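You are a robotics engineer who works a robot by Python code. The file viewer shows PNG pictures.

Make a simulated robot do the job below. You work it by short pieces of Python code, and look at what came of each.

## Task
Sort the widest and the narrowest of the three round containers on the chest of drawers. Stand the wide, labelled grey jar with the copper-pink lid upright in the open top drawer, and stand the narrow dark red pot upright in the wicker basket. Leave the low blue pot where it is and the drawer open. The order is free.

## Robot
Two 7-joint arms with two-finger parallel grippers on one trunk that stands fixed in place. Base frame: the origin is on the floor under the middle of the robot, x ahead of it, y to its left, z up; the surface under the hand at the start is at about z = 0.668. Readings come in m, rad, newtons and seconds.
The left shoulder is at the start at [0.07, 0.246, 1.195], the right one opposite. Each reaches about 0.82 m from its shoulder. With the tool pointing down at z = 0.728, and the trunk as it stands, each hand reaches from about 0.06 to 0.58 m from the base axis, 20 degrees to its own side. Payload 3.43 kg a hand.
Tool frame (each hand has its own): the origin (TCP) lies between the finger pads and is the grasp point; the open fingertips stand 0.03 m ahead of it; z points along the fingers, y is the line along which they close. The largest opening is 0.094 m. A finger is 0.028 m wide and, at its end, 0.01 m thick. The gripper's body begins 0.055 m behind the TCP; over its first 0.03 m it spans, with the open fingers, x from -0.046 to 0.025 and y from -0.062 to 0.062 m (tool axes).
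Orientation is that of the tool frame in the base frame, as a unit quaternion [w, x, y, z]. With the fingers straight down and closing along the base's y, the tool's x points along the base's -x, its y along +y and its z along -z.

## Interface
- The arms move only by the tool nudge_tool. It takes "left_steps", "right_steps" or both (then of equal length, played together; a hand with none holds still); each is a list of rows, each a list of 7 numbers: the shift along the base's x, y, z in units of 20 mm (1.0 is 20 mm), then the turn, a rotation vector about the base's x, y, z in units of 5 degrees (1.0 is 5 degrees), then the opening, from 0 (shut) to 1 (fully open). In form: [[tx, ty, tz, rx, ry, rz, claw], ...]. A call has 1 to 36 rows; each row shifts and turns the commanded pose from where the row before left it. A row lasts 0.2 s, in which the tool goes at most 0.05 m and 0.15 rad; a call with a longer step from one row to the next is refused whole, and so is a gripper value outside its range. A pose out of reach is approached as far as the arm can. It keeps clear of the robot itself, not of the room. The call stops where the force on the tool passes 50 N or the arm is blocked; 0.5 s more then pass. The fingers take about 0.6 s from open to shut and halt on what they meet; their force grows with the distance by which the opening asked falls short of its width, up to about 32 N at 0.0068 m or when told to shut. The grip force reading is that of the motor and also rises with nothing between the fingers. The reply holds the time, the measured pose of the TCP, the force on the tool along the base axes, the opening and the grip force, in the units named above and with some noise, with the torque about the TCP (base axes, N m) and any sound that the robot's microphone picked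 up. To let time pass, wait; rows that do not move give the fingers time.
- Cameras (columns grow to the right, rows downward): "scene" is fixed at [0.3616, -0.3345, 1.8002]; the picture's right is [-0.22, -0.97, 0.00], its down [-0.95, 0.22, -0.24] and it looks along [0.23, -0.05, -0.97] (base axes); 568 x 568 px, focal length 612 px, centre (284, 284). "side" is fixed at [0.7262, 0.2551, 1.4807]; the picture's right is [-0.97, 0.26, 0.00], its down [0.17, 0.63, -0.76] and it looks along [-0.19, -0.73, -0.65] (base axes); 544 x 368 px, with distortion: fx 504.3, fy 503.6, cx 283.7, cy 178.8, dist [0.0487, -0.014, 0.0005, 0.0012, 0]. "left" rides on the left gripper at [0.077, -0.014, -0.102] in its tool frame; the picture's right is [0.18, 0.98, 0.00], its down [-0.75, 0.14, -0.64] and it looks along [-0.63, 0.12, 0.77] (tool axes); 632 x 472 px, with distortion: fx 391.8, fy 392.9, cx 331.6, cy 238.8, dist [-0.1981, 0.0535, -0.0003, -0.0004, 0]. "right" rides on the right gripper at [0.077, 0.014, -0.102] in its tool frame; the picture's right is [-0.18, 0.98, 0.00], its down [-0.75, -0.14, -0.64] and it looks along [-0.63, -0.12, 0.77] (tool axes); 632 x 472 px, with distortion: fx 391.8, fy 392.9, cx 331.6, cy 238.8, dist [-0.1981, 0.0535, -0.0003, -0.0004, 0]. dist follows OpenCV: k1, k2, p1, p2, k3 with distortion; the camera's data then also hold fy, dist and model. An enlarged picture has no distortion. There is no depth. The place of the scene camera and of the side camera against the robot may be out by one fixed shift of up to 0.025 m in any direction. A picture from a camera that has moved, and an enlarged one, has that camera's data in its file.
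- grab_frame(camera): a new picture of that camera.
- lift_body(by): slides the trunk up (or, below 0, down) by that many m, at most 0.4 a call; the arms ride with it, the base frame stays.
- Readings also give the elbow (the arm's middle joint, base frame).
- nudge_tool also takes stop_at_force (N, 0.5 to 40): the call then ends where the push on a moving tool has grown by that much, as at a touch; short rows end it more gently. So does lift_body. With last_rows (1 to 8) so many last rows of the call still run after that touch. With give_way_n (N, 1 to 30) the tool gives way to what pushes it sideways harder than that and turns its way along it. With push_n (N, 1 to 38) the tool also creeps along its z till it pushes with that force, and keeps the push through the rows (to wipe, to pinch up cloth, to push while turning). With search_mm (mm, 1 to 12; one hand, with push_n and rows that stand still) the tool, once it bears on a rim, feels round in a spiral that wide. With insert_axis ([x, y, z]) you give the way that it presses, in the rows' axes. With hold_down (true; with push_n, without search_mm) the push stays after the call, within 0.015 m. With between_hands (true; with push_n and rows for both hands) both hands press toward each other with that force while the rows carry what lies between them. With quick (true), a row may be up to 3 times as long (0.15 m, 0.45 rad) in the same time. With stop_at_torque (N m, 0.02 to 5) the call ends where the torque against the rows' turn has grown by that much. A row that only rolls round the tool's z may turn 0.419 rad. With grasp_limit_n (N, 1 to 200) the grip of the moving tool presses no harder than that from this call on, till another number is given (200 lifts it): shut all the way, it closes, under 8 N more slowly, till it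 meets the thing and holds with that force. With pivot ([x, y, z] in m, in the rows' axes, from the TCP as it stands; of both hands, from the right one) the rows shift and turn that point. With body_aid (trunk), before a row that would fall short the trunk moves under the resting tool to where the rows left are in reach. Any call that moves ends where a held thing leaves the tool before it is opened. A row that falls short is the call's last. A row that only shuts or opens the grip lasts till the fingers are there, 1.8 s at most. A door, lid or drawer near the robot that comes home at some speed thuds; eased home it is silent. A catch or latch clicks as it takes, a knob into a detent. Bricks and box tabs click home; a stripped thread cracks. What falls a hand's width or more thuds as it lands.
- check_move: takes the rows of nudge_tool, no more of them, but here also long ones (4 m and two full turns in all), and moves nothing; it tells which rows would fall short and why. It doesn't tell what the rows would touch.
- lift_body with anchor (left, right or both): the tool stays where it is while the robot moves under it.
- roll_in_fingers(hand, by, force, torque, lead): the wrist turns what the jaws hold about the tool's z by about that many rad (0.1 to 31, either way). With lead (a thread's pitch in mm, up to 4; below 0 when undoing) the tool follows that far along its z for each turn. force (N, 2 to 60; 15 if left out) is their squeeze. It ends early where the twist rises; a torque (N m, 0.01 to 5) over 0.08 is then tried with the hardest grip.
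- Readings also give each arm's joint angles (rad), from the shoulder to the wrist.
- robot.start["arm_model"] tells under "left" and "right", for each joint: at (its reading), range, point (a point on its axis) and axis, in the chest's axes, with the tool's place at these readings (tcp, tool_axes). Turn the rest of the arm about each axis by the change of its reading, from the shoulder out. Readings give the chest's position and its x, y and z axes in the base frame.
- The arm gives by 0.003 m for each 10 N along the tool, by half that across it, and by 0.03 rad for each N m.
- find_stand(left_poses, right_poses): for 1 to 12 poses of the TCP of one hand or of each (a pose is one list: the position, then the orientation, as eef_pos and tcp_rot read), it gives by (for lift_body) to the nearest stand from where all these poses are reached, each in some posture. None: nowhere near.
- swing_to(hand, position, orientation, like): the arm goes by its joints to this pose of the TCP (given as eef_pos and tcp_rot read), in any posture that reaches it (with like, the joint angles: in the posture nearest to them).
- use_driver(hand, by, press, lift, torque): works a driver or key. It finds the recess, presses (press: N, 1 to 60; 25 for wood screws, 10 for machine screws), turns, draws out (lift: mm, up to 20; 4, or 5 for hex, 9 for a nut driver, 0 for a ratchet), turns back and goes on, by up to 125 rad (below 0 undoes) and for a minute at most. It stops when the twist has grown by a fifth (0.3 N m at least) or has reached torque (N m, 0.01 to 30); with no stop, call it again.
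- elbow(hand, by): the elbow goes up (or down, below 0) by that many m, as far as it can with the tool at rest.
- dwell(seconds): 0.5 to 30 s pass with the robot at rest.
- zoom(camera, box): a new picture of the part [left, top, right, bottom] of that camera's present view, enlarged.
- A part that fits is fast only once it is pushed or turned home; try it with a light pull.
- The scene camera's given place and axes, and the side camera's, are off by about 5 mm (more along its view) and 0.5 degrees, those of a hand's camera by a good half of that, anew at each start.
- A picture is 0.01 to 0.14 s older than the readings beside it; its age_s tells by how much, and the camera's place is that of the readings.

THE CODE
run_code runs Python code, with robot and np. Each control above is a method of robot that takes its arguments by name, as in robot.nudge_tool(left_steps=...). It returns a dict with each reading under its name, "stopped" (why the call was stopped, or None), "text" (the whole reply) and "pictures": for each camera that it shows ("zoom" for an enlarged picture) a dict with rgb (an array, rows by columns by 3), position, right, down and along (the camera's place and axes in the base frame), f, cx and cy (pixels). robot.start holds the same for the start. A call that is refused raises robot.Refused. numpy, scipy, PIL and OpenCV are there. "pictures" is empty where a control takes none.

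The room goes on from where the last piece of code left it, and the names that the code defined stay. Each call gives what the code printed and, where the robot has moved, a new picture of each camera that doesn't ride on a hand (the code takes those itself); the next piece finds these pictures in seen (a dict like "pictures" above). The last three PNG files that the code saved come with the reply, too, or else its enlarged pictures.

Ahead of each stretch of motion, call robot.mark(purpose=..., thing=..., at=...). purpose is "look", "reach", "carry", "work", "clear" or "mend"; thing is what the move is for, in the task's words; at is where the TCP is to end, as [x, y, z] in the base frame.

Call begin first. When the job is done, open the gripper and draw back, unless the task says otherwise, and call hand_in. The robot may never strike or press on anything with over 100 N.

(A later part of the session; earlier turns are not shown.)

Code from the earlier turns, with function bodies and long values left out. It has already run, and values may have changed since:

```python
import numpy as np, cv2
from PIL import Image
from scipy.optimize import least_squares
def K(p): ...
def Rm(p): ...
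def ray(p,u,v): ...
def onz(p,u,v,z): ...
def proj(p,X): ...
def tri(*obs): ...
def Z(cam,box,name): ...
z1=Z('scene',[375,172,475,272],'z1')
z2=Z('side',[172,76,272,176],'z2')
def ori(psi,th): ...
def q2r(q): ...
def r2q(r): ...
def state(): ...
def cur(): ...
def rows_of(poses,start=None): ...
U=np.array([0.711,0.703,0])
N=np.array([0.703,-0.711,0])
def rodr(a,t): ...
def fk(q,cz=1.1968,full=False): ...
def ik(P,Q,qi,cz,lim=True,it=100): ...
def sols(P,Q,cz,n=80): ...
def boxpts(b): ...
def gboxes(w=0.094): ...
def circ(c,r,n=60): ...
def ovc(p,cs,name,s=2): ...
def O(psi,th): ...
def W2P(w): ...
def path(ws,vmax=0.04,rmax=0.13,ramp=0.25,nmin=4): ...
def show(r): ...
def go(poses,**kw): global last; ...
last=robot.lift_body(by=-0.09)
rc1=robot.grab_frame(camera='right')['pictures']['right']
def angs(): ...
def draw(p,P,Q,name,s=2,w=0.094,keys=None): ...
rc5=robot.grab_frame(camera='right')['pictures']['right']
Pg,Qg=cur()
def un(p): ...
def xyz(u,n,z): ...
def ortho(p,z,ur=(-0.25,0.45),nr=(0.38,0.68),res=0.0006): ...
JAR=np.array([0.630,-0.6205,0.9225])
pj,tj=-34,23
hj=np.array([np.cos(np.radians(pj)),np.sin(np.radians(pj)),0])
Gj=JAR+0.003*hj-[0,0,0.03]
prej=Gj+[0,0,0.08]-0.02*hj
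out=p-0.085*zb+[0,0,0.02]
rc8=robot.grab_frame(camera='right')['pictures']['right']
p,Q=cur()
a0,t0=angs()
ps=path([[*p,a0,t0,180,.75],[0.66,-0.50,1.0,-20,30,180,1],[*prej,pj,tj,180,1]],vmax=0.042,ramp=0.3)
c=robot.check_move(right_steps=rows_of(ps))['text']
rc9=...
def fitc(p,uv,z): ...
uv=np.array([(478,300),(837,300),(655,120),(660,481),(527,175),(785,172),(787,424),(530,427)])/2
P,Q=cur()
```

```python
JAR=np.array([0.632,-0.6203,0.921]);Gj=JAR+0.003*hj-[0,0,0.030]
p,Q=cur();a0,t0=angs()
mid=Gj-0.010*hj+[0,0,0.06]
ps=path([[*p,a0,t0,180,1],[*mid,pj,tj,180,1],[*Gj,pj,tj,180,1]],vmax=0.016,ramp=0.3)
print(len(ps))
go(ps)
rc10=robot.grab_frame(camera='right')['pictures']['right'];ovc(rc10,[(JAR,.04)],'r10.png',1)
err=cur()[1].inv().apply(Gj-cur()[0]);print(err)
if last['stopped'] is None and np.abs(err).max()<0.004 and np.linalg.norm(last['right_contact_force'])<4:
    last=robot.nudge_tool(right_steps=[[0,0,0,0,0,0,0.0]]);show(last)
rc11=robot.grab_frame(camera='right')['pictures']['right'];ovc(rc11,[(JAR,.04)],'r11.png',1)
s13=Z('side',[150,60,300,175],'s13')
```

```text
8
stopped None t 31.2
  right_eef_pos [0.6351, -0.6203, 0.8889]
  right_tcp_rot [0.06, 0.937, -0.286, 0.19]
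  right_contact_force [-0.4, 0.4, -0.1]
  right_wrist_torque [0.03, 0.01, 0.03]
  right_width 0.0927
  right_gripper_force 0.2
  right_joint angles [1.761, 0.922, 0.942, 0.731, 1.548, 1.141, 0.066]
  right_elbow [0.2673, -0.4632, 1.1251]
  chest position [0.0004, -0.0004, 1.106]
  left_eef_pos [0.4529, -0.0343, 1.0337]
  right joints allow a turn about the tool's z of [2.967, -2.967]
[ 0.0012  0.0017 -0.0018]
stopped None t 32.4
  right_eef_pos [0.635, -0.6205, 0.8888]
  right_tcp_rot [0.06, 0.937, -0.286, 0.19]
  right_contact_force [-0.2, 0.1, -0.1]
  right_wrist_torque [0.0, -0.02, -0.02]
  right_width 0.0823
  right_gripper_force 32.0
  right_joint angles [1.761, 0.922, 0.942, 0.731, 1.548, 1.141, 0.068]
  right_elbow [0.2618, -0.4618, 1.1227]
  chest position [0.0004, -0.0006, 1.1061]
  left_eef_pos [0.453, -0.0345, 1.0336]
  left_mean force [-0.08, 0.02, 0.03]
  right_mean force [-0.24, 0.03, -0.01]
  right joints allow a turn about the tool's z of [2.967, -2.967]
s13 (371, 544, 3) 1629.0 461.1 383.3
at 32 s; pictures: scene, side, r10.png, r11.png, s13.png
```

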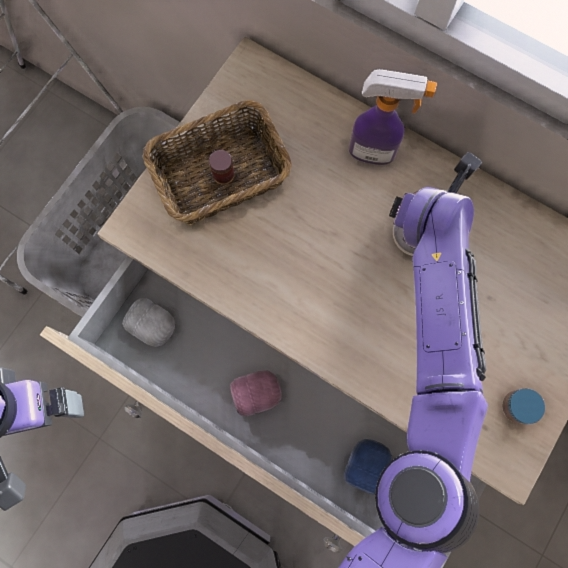

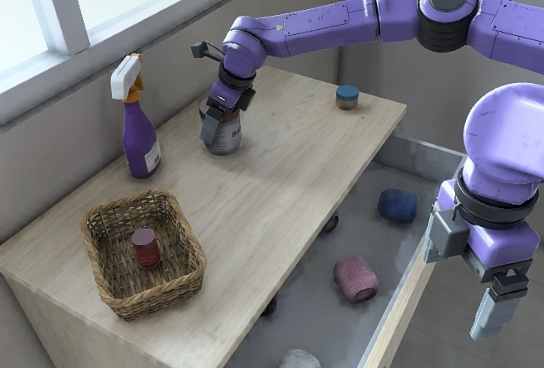

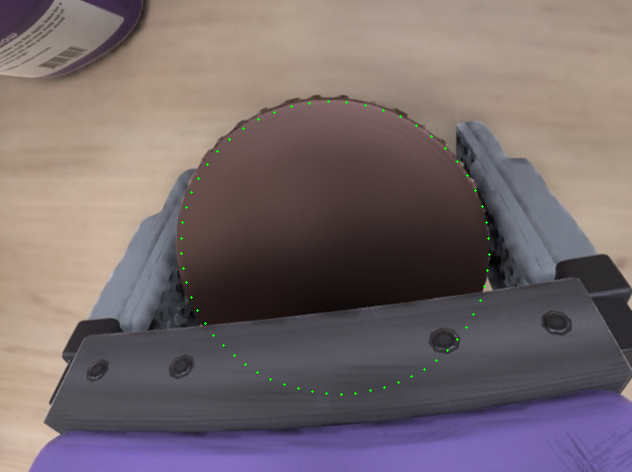

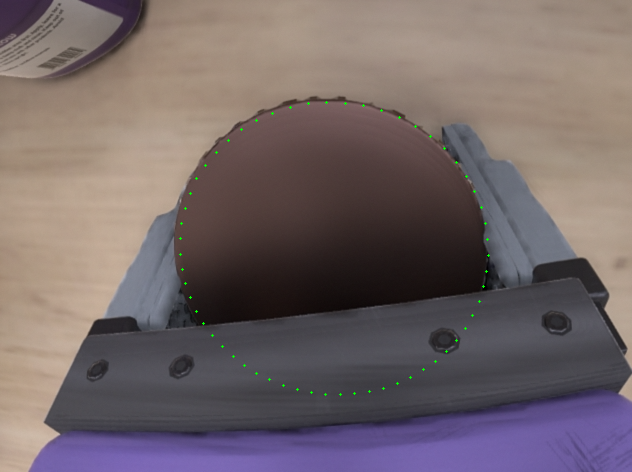

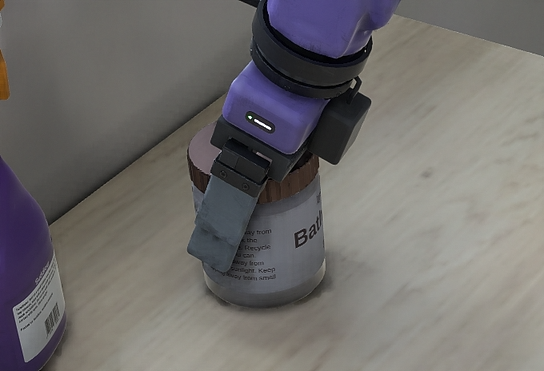

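```python
Pj,Qj=cur();pjj,tjj=angs();print(pjj,tjj)
c13=robot.zoom(camera='scene',box=[200,330,440,568])['pictures']['zoom']
Image.fromarray(np.vstack([ortho(c13,0.70,ur=(-0.25,0.2)),ortho(rc1,0.70,ur=(-0.25,0.2))])).save('map.png')
def samp(b,st=0.005):
    g=[np.linspace(a,c,max(2,int((c-a)/st)+1)) for a,c in b];return np.array(np.meshgrid(*g)).reshape(3,-1).T
GB=[((-.014,.014),(.047,.060),(0,.03)),((-.014,.014),(-.060,-.047),(0,.03)),((-.015,.015),(.047,.065),(-.06,.006)),((-.015,.015),(-.065,-.047),(-.06,.006)),
 ((-.028,.028),(-.054,.054),(-.11,-.055)),((-.048,-.02),(-.017,.017),(-.11,-.064)),((-.042,.042),(-.042,.042),(-.24,-.11)),((.06,.10),(-.005,.035),(-.13,-.085))]
GP=np.vstack([samp(b) for b in GB])
pink=np.array([(.15,.518),(.135,.545),(.10,.573),(.085,.567),(.06,.54),(.07,.515),(.105,.48),(.125,.487)])
blue=np.array([(-.083,.535),(-.095,.555),(-.16,.57),(-.185,.55),(-.19,.50),(-.11,.477),(-.09,.49)])
def dpoly(poly,X):
    d=np.full(len(X),9.)
    for a,b in zip(poly,np.roll(poly,1,0)):
        t=np.clip((X[:,:2]-a)@(b-a)/((b-a)@(b-a)),0,1);d=np.minimum(d,np.linalg.norm(X[:,:2]-a-t[:,None]*(b-a),axis=1))
    return np.hypot(d,np.maximum(0,X[:,2]-0.73))
def clr(u,n,ps_):
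    T=xyz(u,n,0.733);X=O(ps_,tjj).apply(GP)+T
    X=np.vstack([X,circ((*T[:2],.70),.044)])
    X=np.c_[X@U,X@N,X[:,2]]
    h=lambda a,b:np.hypot(np.maximum(a,0),np.maximum(b,0)).min()
    return np.array([h(.597-X[:,1],X[:,2]-.825),h(X[:,1]-.443,X[:,2]-.755),h(X[:,1]-.425,X[:,2]-.80),dpoly(pink,X).min(),dpoly(blue,X).min()])
for ps_ in (-105,-90,-75,-60,-45,-30,-15,0,15,45):
    best=max(((clr(u,n,ps_).min(),u,n) for u in np.arange(-.025,.005,.003) for n in np.arange(.505,.545,.005)))
    print(ps_,np.round(best,3),clr(best[1],best[2],ps_))
```

```text
-34.49930143424441 22.992279078811425
-105 [ 0.008 -0.007  0.52 ] [0.0129 0.008  0.0182 0.0261 0.0329]
-90 [0.012 0.002 0.525] [0.0125 0.0172 0.0192 0.0133 0.0301]
-75 [ 0.011 -0.007  0.535] [0.0111 0.0296 0.0255 0.011  0.0129]
-60 [ 0.008 -0.01   0.52 ] [0.0316 0.019  0.0118 0.0078 0.0091]
-45 [ 0.009 -0.01   0.515] [0.0343 0.0184 0.0087 0.0087 0.0092]
-30 [ 0.008 -0.01   0.52 ] [0.0277 0.019  0.0119 0.0098 0.0082]
-15 [ 0.013 -0.007  0.52 ] [0.0256 0.0198 0.0157 0.0134 0.0127]
0 [0.012 0.002 0.525] [0.0122 0.0169 0.0193 0.016  0.0349]
15 [0.008 0.002 0.52 ] [0.0127 0.0078 0.0185 0.0174 0.0423]
45 [ 0.012 -0.001  0.52 ] [0.0119 0.0118 0.0298 0.0203 0.0394]
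at 32 s; pictures: map.png
```

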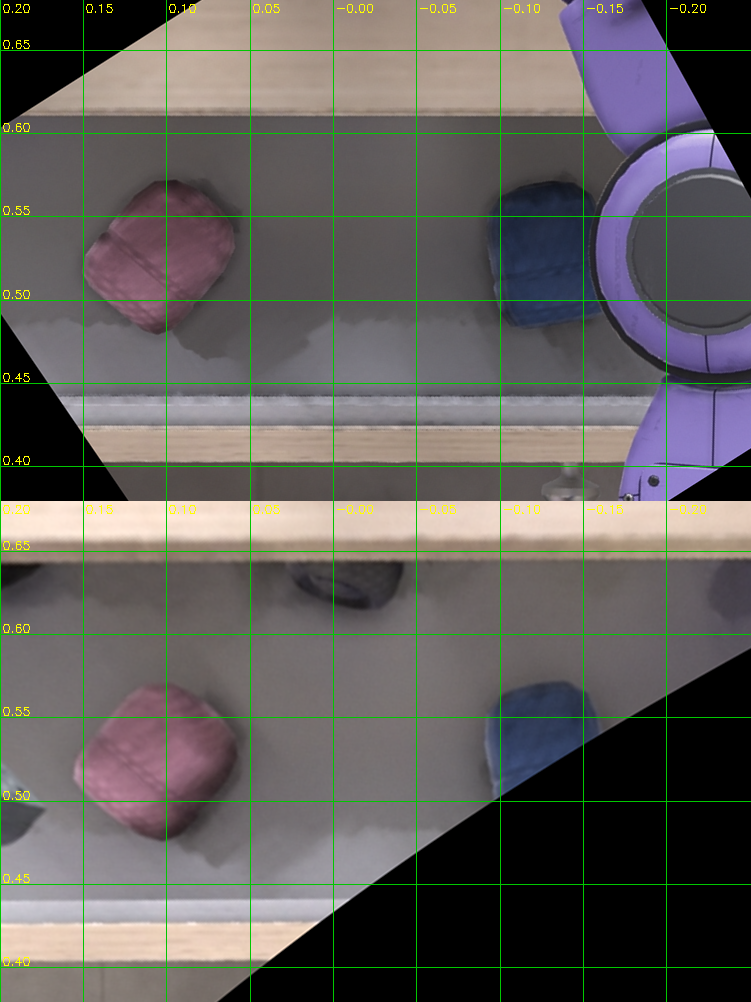

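```python
blue=np.array([(-.091,.535),(-.098,.565),(-.145,.572),(-.162,.54),(-.155,.49),(-.11,.482),(-.097,.49)])
for ps_ in (-35,-25,-20,-15,-10):
    best=max(((clr(u,n,ps_).min(),u,n) for u in np.arange(-.025,.005,.002) for n in np.arange(.515,.54,.002)))
    print(ps_,np.round(best,3),clr(best[1],best[2],ps_))
D=xyz(-0.012,0.525,0.733);pd=-13;print(D,clr(-0.012,0.525,pd))
c=robot.check_move(right_steps=rows_of([(Pj+[0,0,.025],Qj,0),(np.r_[D[:2],.92],O(pd,tjj),0),(D-[0,0,.008],O(pd,tjj),0),(np.r_[D[:2],.95],O(pd,tjj),1)]))['text'];print(c)
if c.startswith('every'):
    robot.mark(purpose='carry',thing='wide grey jar with the copper-pink lid',at=[float(a) for a in D])
    ps=path([[*Pj,pjj,tjj,180,0],[*(Pj-0.003*hj+[0,0,0.02]),pjj,tjj,180,0]],vmax=0.009,ramp=0.3)
    go(ps)
    rc12=robot.grab_frame(camera='right')['pictures']['right']
    Image.fromarray(np.hstack([rc11['rgb'],rc12['rgb']])).save('cmp.png')
    s14=robot.zoom(camera='side',box=[150,60,300,175])['pictures']['zoom']
    Image.fromarray(np.hstack([s13['rgb'],s14['rgb']])).save('cmp2.png')
```

```text
-35 [ 0.012 -0.015  0.521] [0.028  0.0194 0.0126 0.0129 0.0116]
-25 [ 0.012 -0.013  0.521] [0.0268 0.0195 0.0134 0.0139 0.0124]
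-20 [ 0.014 -0.011  0.521] [0.0263 0.0199 0.0148 0.0142 0.0147]
-15 [ 0.017 -0.011  0.521] [0.0246 0.0202 0.0167 0.0168 0.0165]
-10 [ 0.018 -0.011  0.523] [0.0194 0.0203 0.0176 0.0191 0.0198]
[ 0.3605 -0.3817  0.733 ] [0.0193 0.022  0.0197 0.0174 0.0176]
right hand would fall short: row 2, 4 (row 2: joint 4 at its end (1 is at the shoulder); short by 0.005 m and 0.0 rad; the last pose is in reach with the trunk moved by -0.05 m; with body_aid the robot looks for a place from which the rows are in reach)
at 32 s; pictures: scene, side
```

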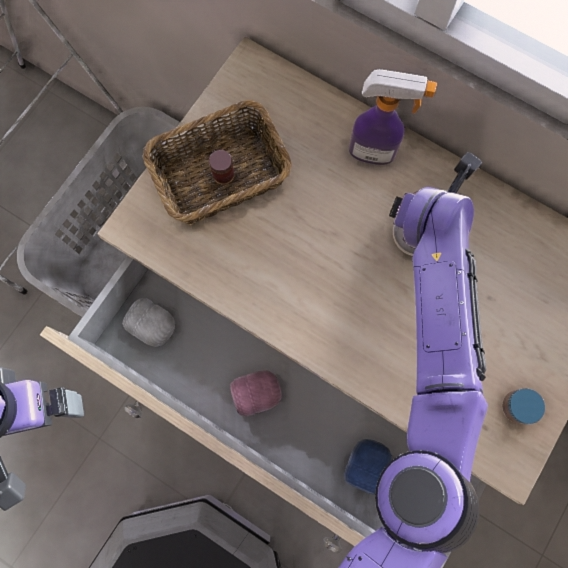

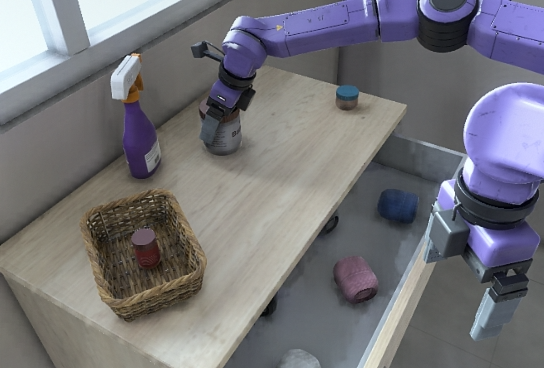

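```python
D=xyz(-0.012,0.523,0.733);pd=-10;print(D,clr(-0.012,0.523,pd))
L1=Pj-0.003*hj+[0,0,0.02]
lift=path([[*Pj,pjj,tjj,180,0],[*L1,pjj,tjj,180,0]],vmax=0.009,ramp=0.3)
def carry(p):
    return path([[*p,pjj,tjj,180,0],[*xyz(0.008,0.80,0.922),pjj+5,tjj,180,0],[*xyz(-0.008,0.60,0.922),pd-3,tjj,180,0],[*xyz(-0.012,0.526,0.918),pd,tjj,180,0],[*xyz(-0.012,0.523,0.86),pd,tjj,180,0],[*xyz(-0.012,0.523,0.815),pd,tjj,180,0]],vmax=0.028)
cp=carry(L1);print(len(cp));print(np.array([un(a[0]) for a in cp])[-11:])
c=robot.check_move(right_steps=rows_of(lift+cp+[(D-[0,0,.008],O(pd,tjj),0)]))['text'];print(c)
if c.startswith('every'):
    robot.mark(purpose='carry',thing='wide grey jar with the copper-pink lid',at=[float(a) for a in D])
    go(lift)
    rc12=robot.grab_frame(camera='right')['pictures']['right']
    Image.fromarray(np.hstack([rc11['rgb'],rc12['rgb']])).save('cmp.png')
    s14=robot.zoom(camera='side',box=[150,60,300,175])['pictures']['zoom']
    Image.fromarray(np.hstack([s13['rgb'],s14['rgb']])).save('cmp2.png')
```

```text
[ 0.3591 -0.3803  0.733 ] [0.0194 0.0203 0.0176 0.02   0.0189]
22
[[-0.0053  0.632   0.9217]
 [-0.0073  0.6046  0.9213]
 [-0.0091  0.5772  0.9206]
 [-0.0107  0.55    0.9182]
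 [-0.0118  0.5281  0.9033]
 [-0.012   0.5238  0.8771]
 [-0.012   0.5232  0.8547]
 [-0.012   0.523   0.8373]
 [-0.012   0.5229  0.8249]
 [-0.012   0.5229  0.8174]
 [-0.012   0.5229  0.815 ]]
every row is in reach
stopped None t 33.7
  right_eef_pos [0.6321, -0.6189, 0.909]
  right_tcp_rot [0.061, 0.936, -0.291, 0.19]
  right_contact_force [-0.7, -0.4, -0.2]
  right_wrist_torque [0.0, 0.03, -0.02]
  right_width 0.0823
  right_gripper_force 31.7
  right_joint angles [1.829, 0.946, 0.92, 0.785, 1.506, 1.18, 0.089]
  right_elbow [0.2555, -0.4677, 1.135]
  chest position [0.0005, -0.0006, 1.106]
  left_eef_pos [0.453, -0.0345, 1.0336]
  right joints allow a turn about the tool's z of [2.793, -2.967]
at 34 s; pictures: scene, side, cmp.png, cmp2.png
```

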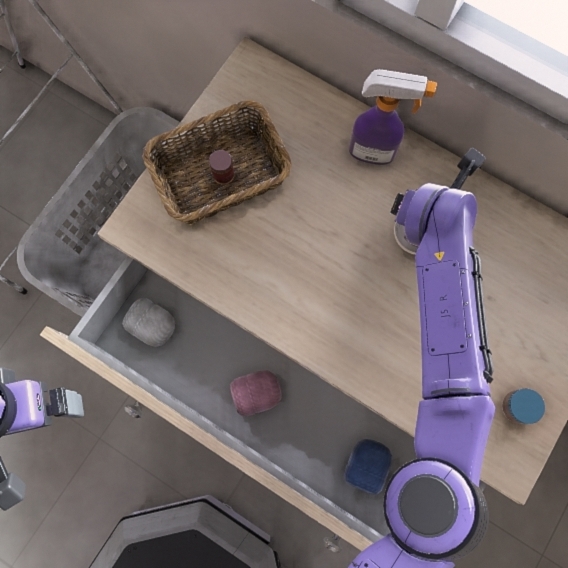

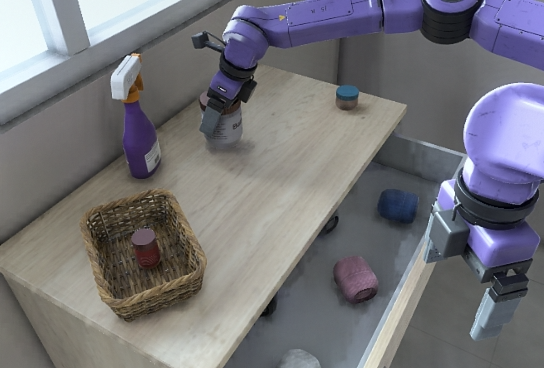

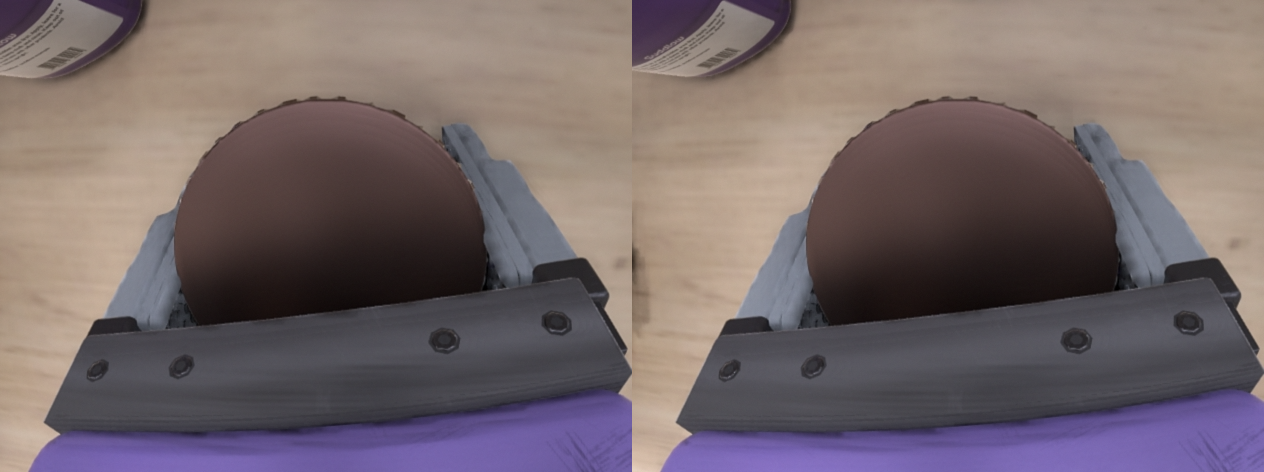

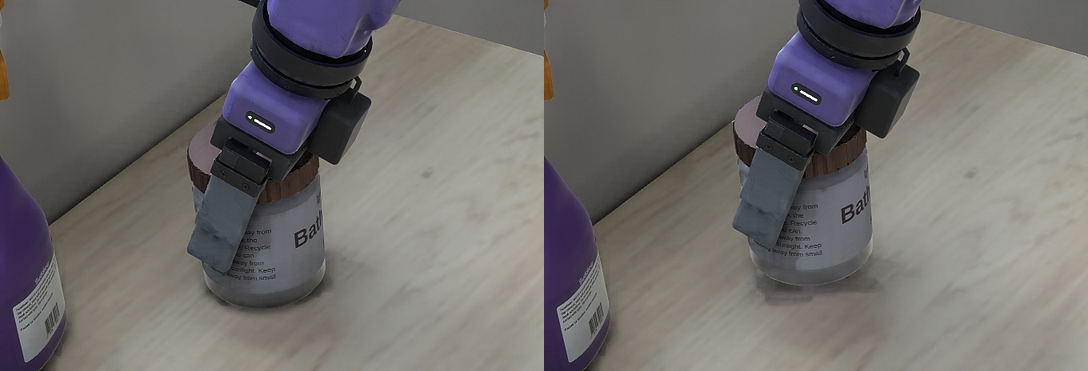

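```python
go(carry(cur()[0]))
print(un(cur()[0]),angs())
rc13=robot.grab_frame(camera='right')['pictures']['right'];Image.fromarray(rc13['rgb']).save('r13.png')
s15=Z('side',[280,100,480,310],'s15');c15=Z('scene',[200,310,440,550],'c15')
```

```text
stopped None t 38.5
  right_eef_pos [0.3583, -0.3803, 0.8145]
  right_tcp_rot [0.015, 0.977, -0.086, 0.197]
  right_contact_force [-0.7, 0.3, -1.9]
  right_wrist_torque [-0.01, -0.04, 0.0]
  right_width 0.0823
  right_gripper_force 31.4
  right_joint angles [2.173, 2.065, 0.625, 2.442, 0.41, 1.459, 0.323]
  right_elbow [-0.0158, -0.5094, 1.0157]
  chest position [0.0003, -0.0005, 1.106]
  left_eef_pos [0.4529, -0.0344, 1.0337]
  right joints allow a turn about the tool's z of [3.142, -3.665]
[-0.0126  0.5223  0.8145] (np.float64(-9.384691296694282), np.float64(22.77875228422062))
s15 (371, 544, 3) 892.4 102.9 139.4
c15 (568, 568, 3) 1447.2 198.8 -61.5
at 39 s; pictures: scene, side, r13.png, s15.png, c15.png
```

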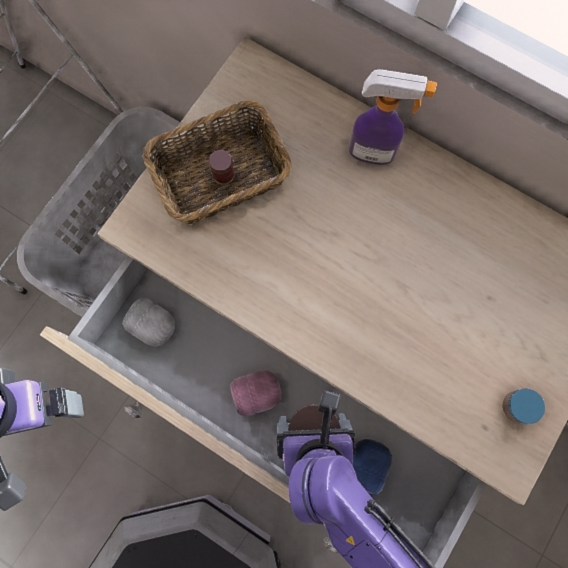

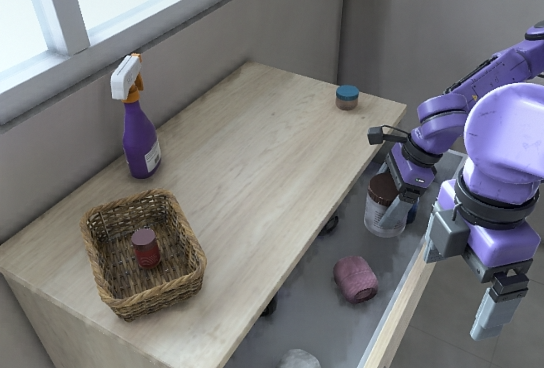

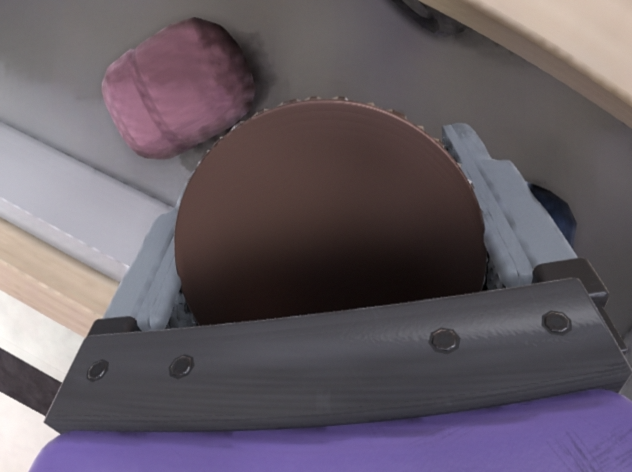

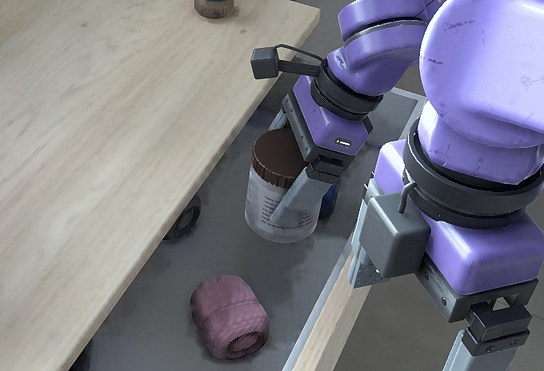

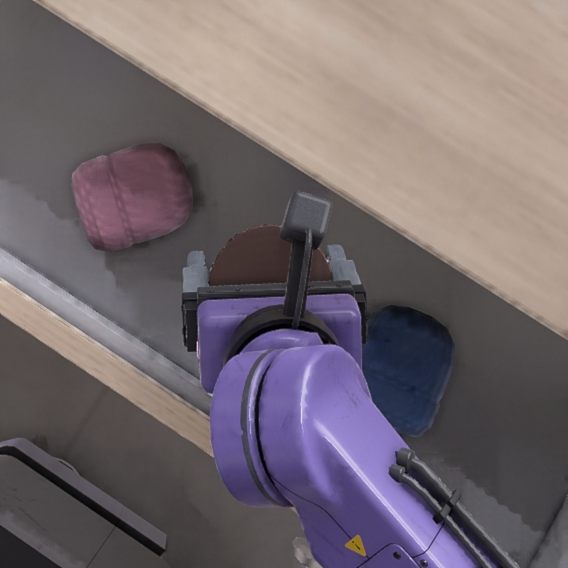

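```python
zs=list(np.arange(0.8095,0.739,-0.005))+list(np.arange(0.737,0.724,-0.002))
go([(np.array([D[0],D[1],z]),O(pd,tjj),0) for z in zs],stop_at_force=4)
print(un(cur()[0]),angs())
rc14=robot.grab_frame(camera='right')['pictures']['right'];Image.fromarray(rc14['rgb']).save('r14.png')
s16=Z('side',[290,130,470,310],'s16')
```

```text
stopped stopped in row 19 (right hand): the force on the tool changed by as much as was asked; the commanded pose now lies on the row's line, as far along as the tool got t 42.9
  right_eef_pos [0.3595, -0.3796, 0.7385]
  right_tcp_rot [0.017, 0.976, -0.085, 0.202]
  right_contact_force [0.3, 0.8, -0.1]
  right_wrist_torque [-0.04, -0.03, 0.03]
  right_width 0.0823
  right_gripper_force 32.1
  right_joint angles [2.269, 2.021, 0.302, 2.293, 0.293, 1.222, 0.49]
  right_elbow [-0.0028, -0.5121, 1.0093]
  chest position [0.0002, -0.0003, 1.106]
  left_eef_pos [0.4527, -0.0343, 1.0336]
  right joints allow a turn about the tool's z of [2.967, -3.84]
  stopped in row 19 (right hand) the force on the tool changed by as much as was asked; the commanded pose now lies on the row's line, as far along as the tool got
[-0.0113  0.5226  0.7385] (np.float64(-9.787926504115852), np.float64(23.38083624382915))
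s16 (371, 544, 3) 1041.1 74.6 100.8
at 43 s; pictures: scene, side, r14.png, s16.png
```

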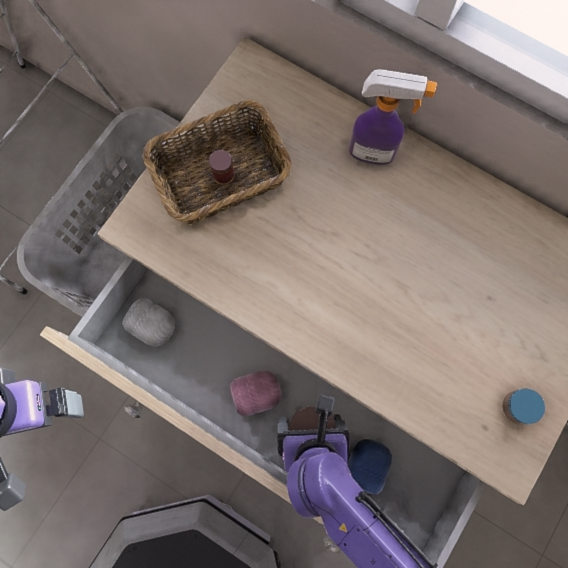

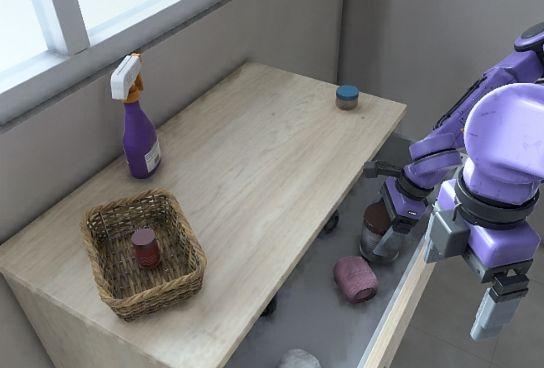

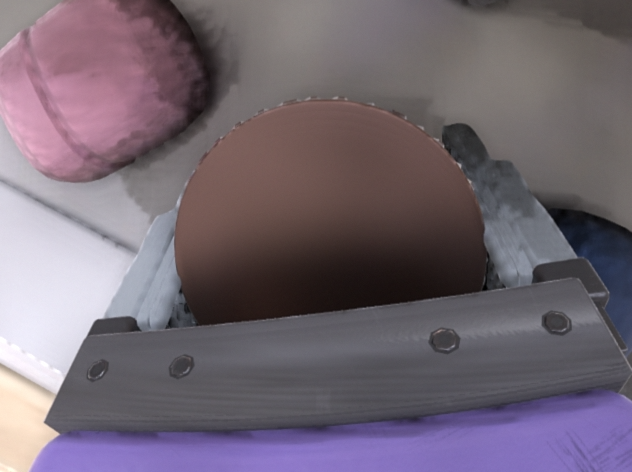

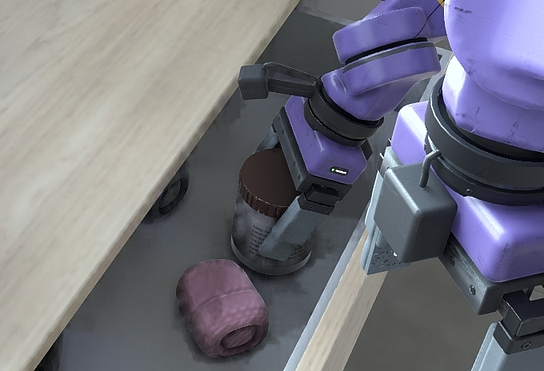

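```python
p,Q=cur();a0,t0=angs()
E=np.array([0.385,-0.41,0.98])
ps=[(p,Q,0.92),(p,Q,1.0),(p,Q,1.0)]+path([[*p,a0,t0,180,1],[p[0],p[1],0.80,a0,t0,180,1],[p[0],p[1],0.87,a0,t0-2,180,1],[*E,a0,12,180,1]],vmax=0.03,ramp=0.35)
c=robot.check_move(right_steps=rows_of(ps))['text'];print(len(ps),c)
if c.startswith('every'):
    robot.mark(purpose='clear',thing='wide grey jar with the copper-pink lid',at=[float(a) for a in E])
    go(ps)
    rc15=robot.grab_frame(camera='right')['pictures']['right'];Image.fromarray(rc15['rgb']).save('r15.png')
    s17=Z('side',[290,160,470,310],'s17');s18=Z('side',[40,175,250,330],'s18')
```

```text
16 every row is in reach
stopped None t 46.8
  right_eef_pos [0.3852, -0.4108, 0.9794]
  right_tcp_rot [0.006, 0.991, -0.082, 0.104]
  right_contact_force [0.6, 0.6, 0.2]
  right_wrist_torque [0.0, 0.01, 0.01]
  right_width 0.094
  right_gripper_force 0.0
  right_joint angles [2.269, 1.787, 1.127, 2.255, 0.789, 2.07, -0.052]
  right_elbow [0.0527, -0.5359, 1.0705]
  chest position [0.0003, -0.0005, 1.106]
  left_eef_pos [0.4528, -0.0344, 1.0337]
  right joints allow a turn about the tool's z of [3.316, -2.967]
s17 (371, 544, 3) 1250.1 34.9 46.5
s18 (371, 544, 3) 1211.4 602.5 9.0
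at 47 s; pictures: scene, side, r15.png, s17.png, s18.png
```

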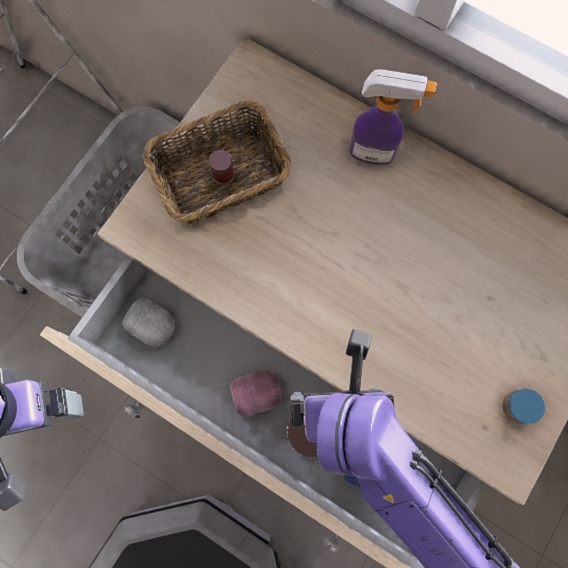

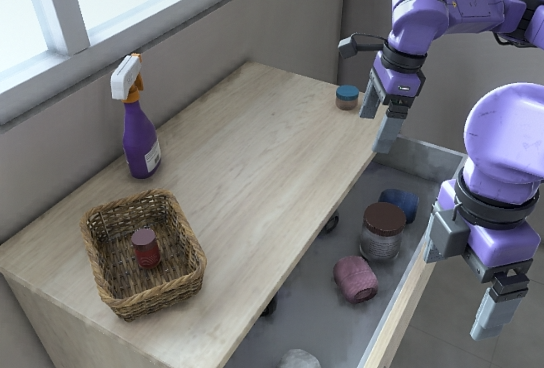

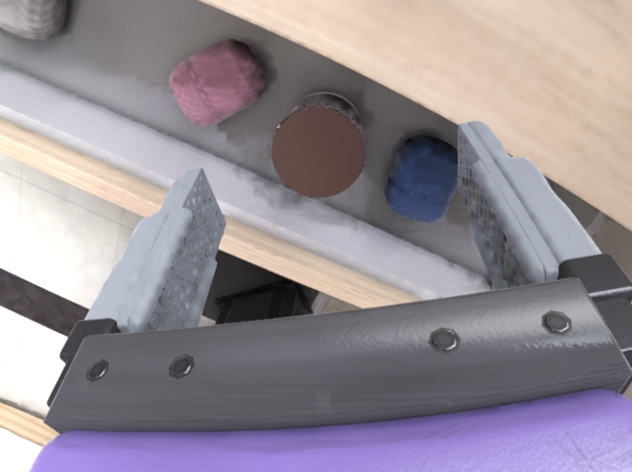

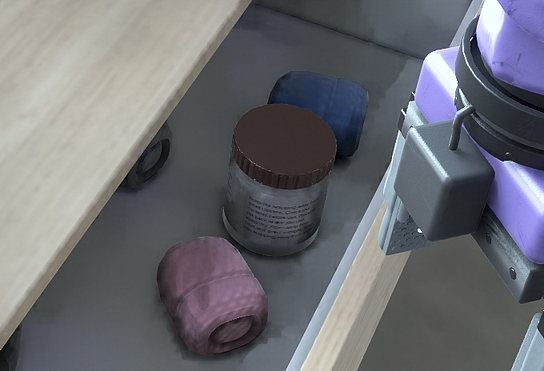

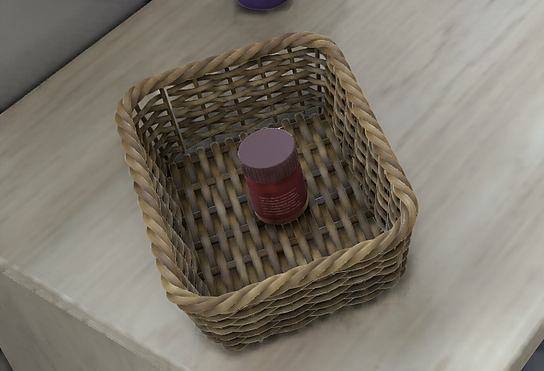

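Request:
hand_in()

```text
Handed in.
```

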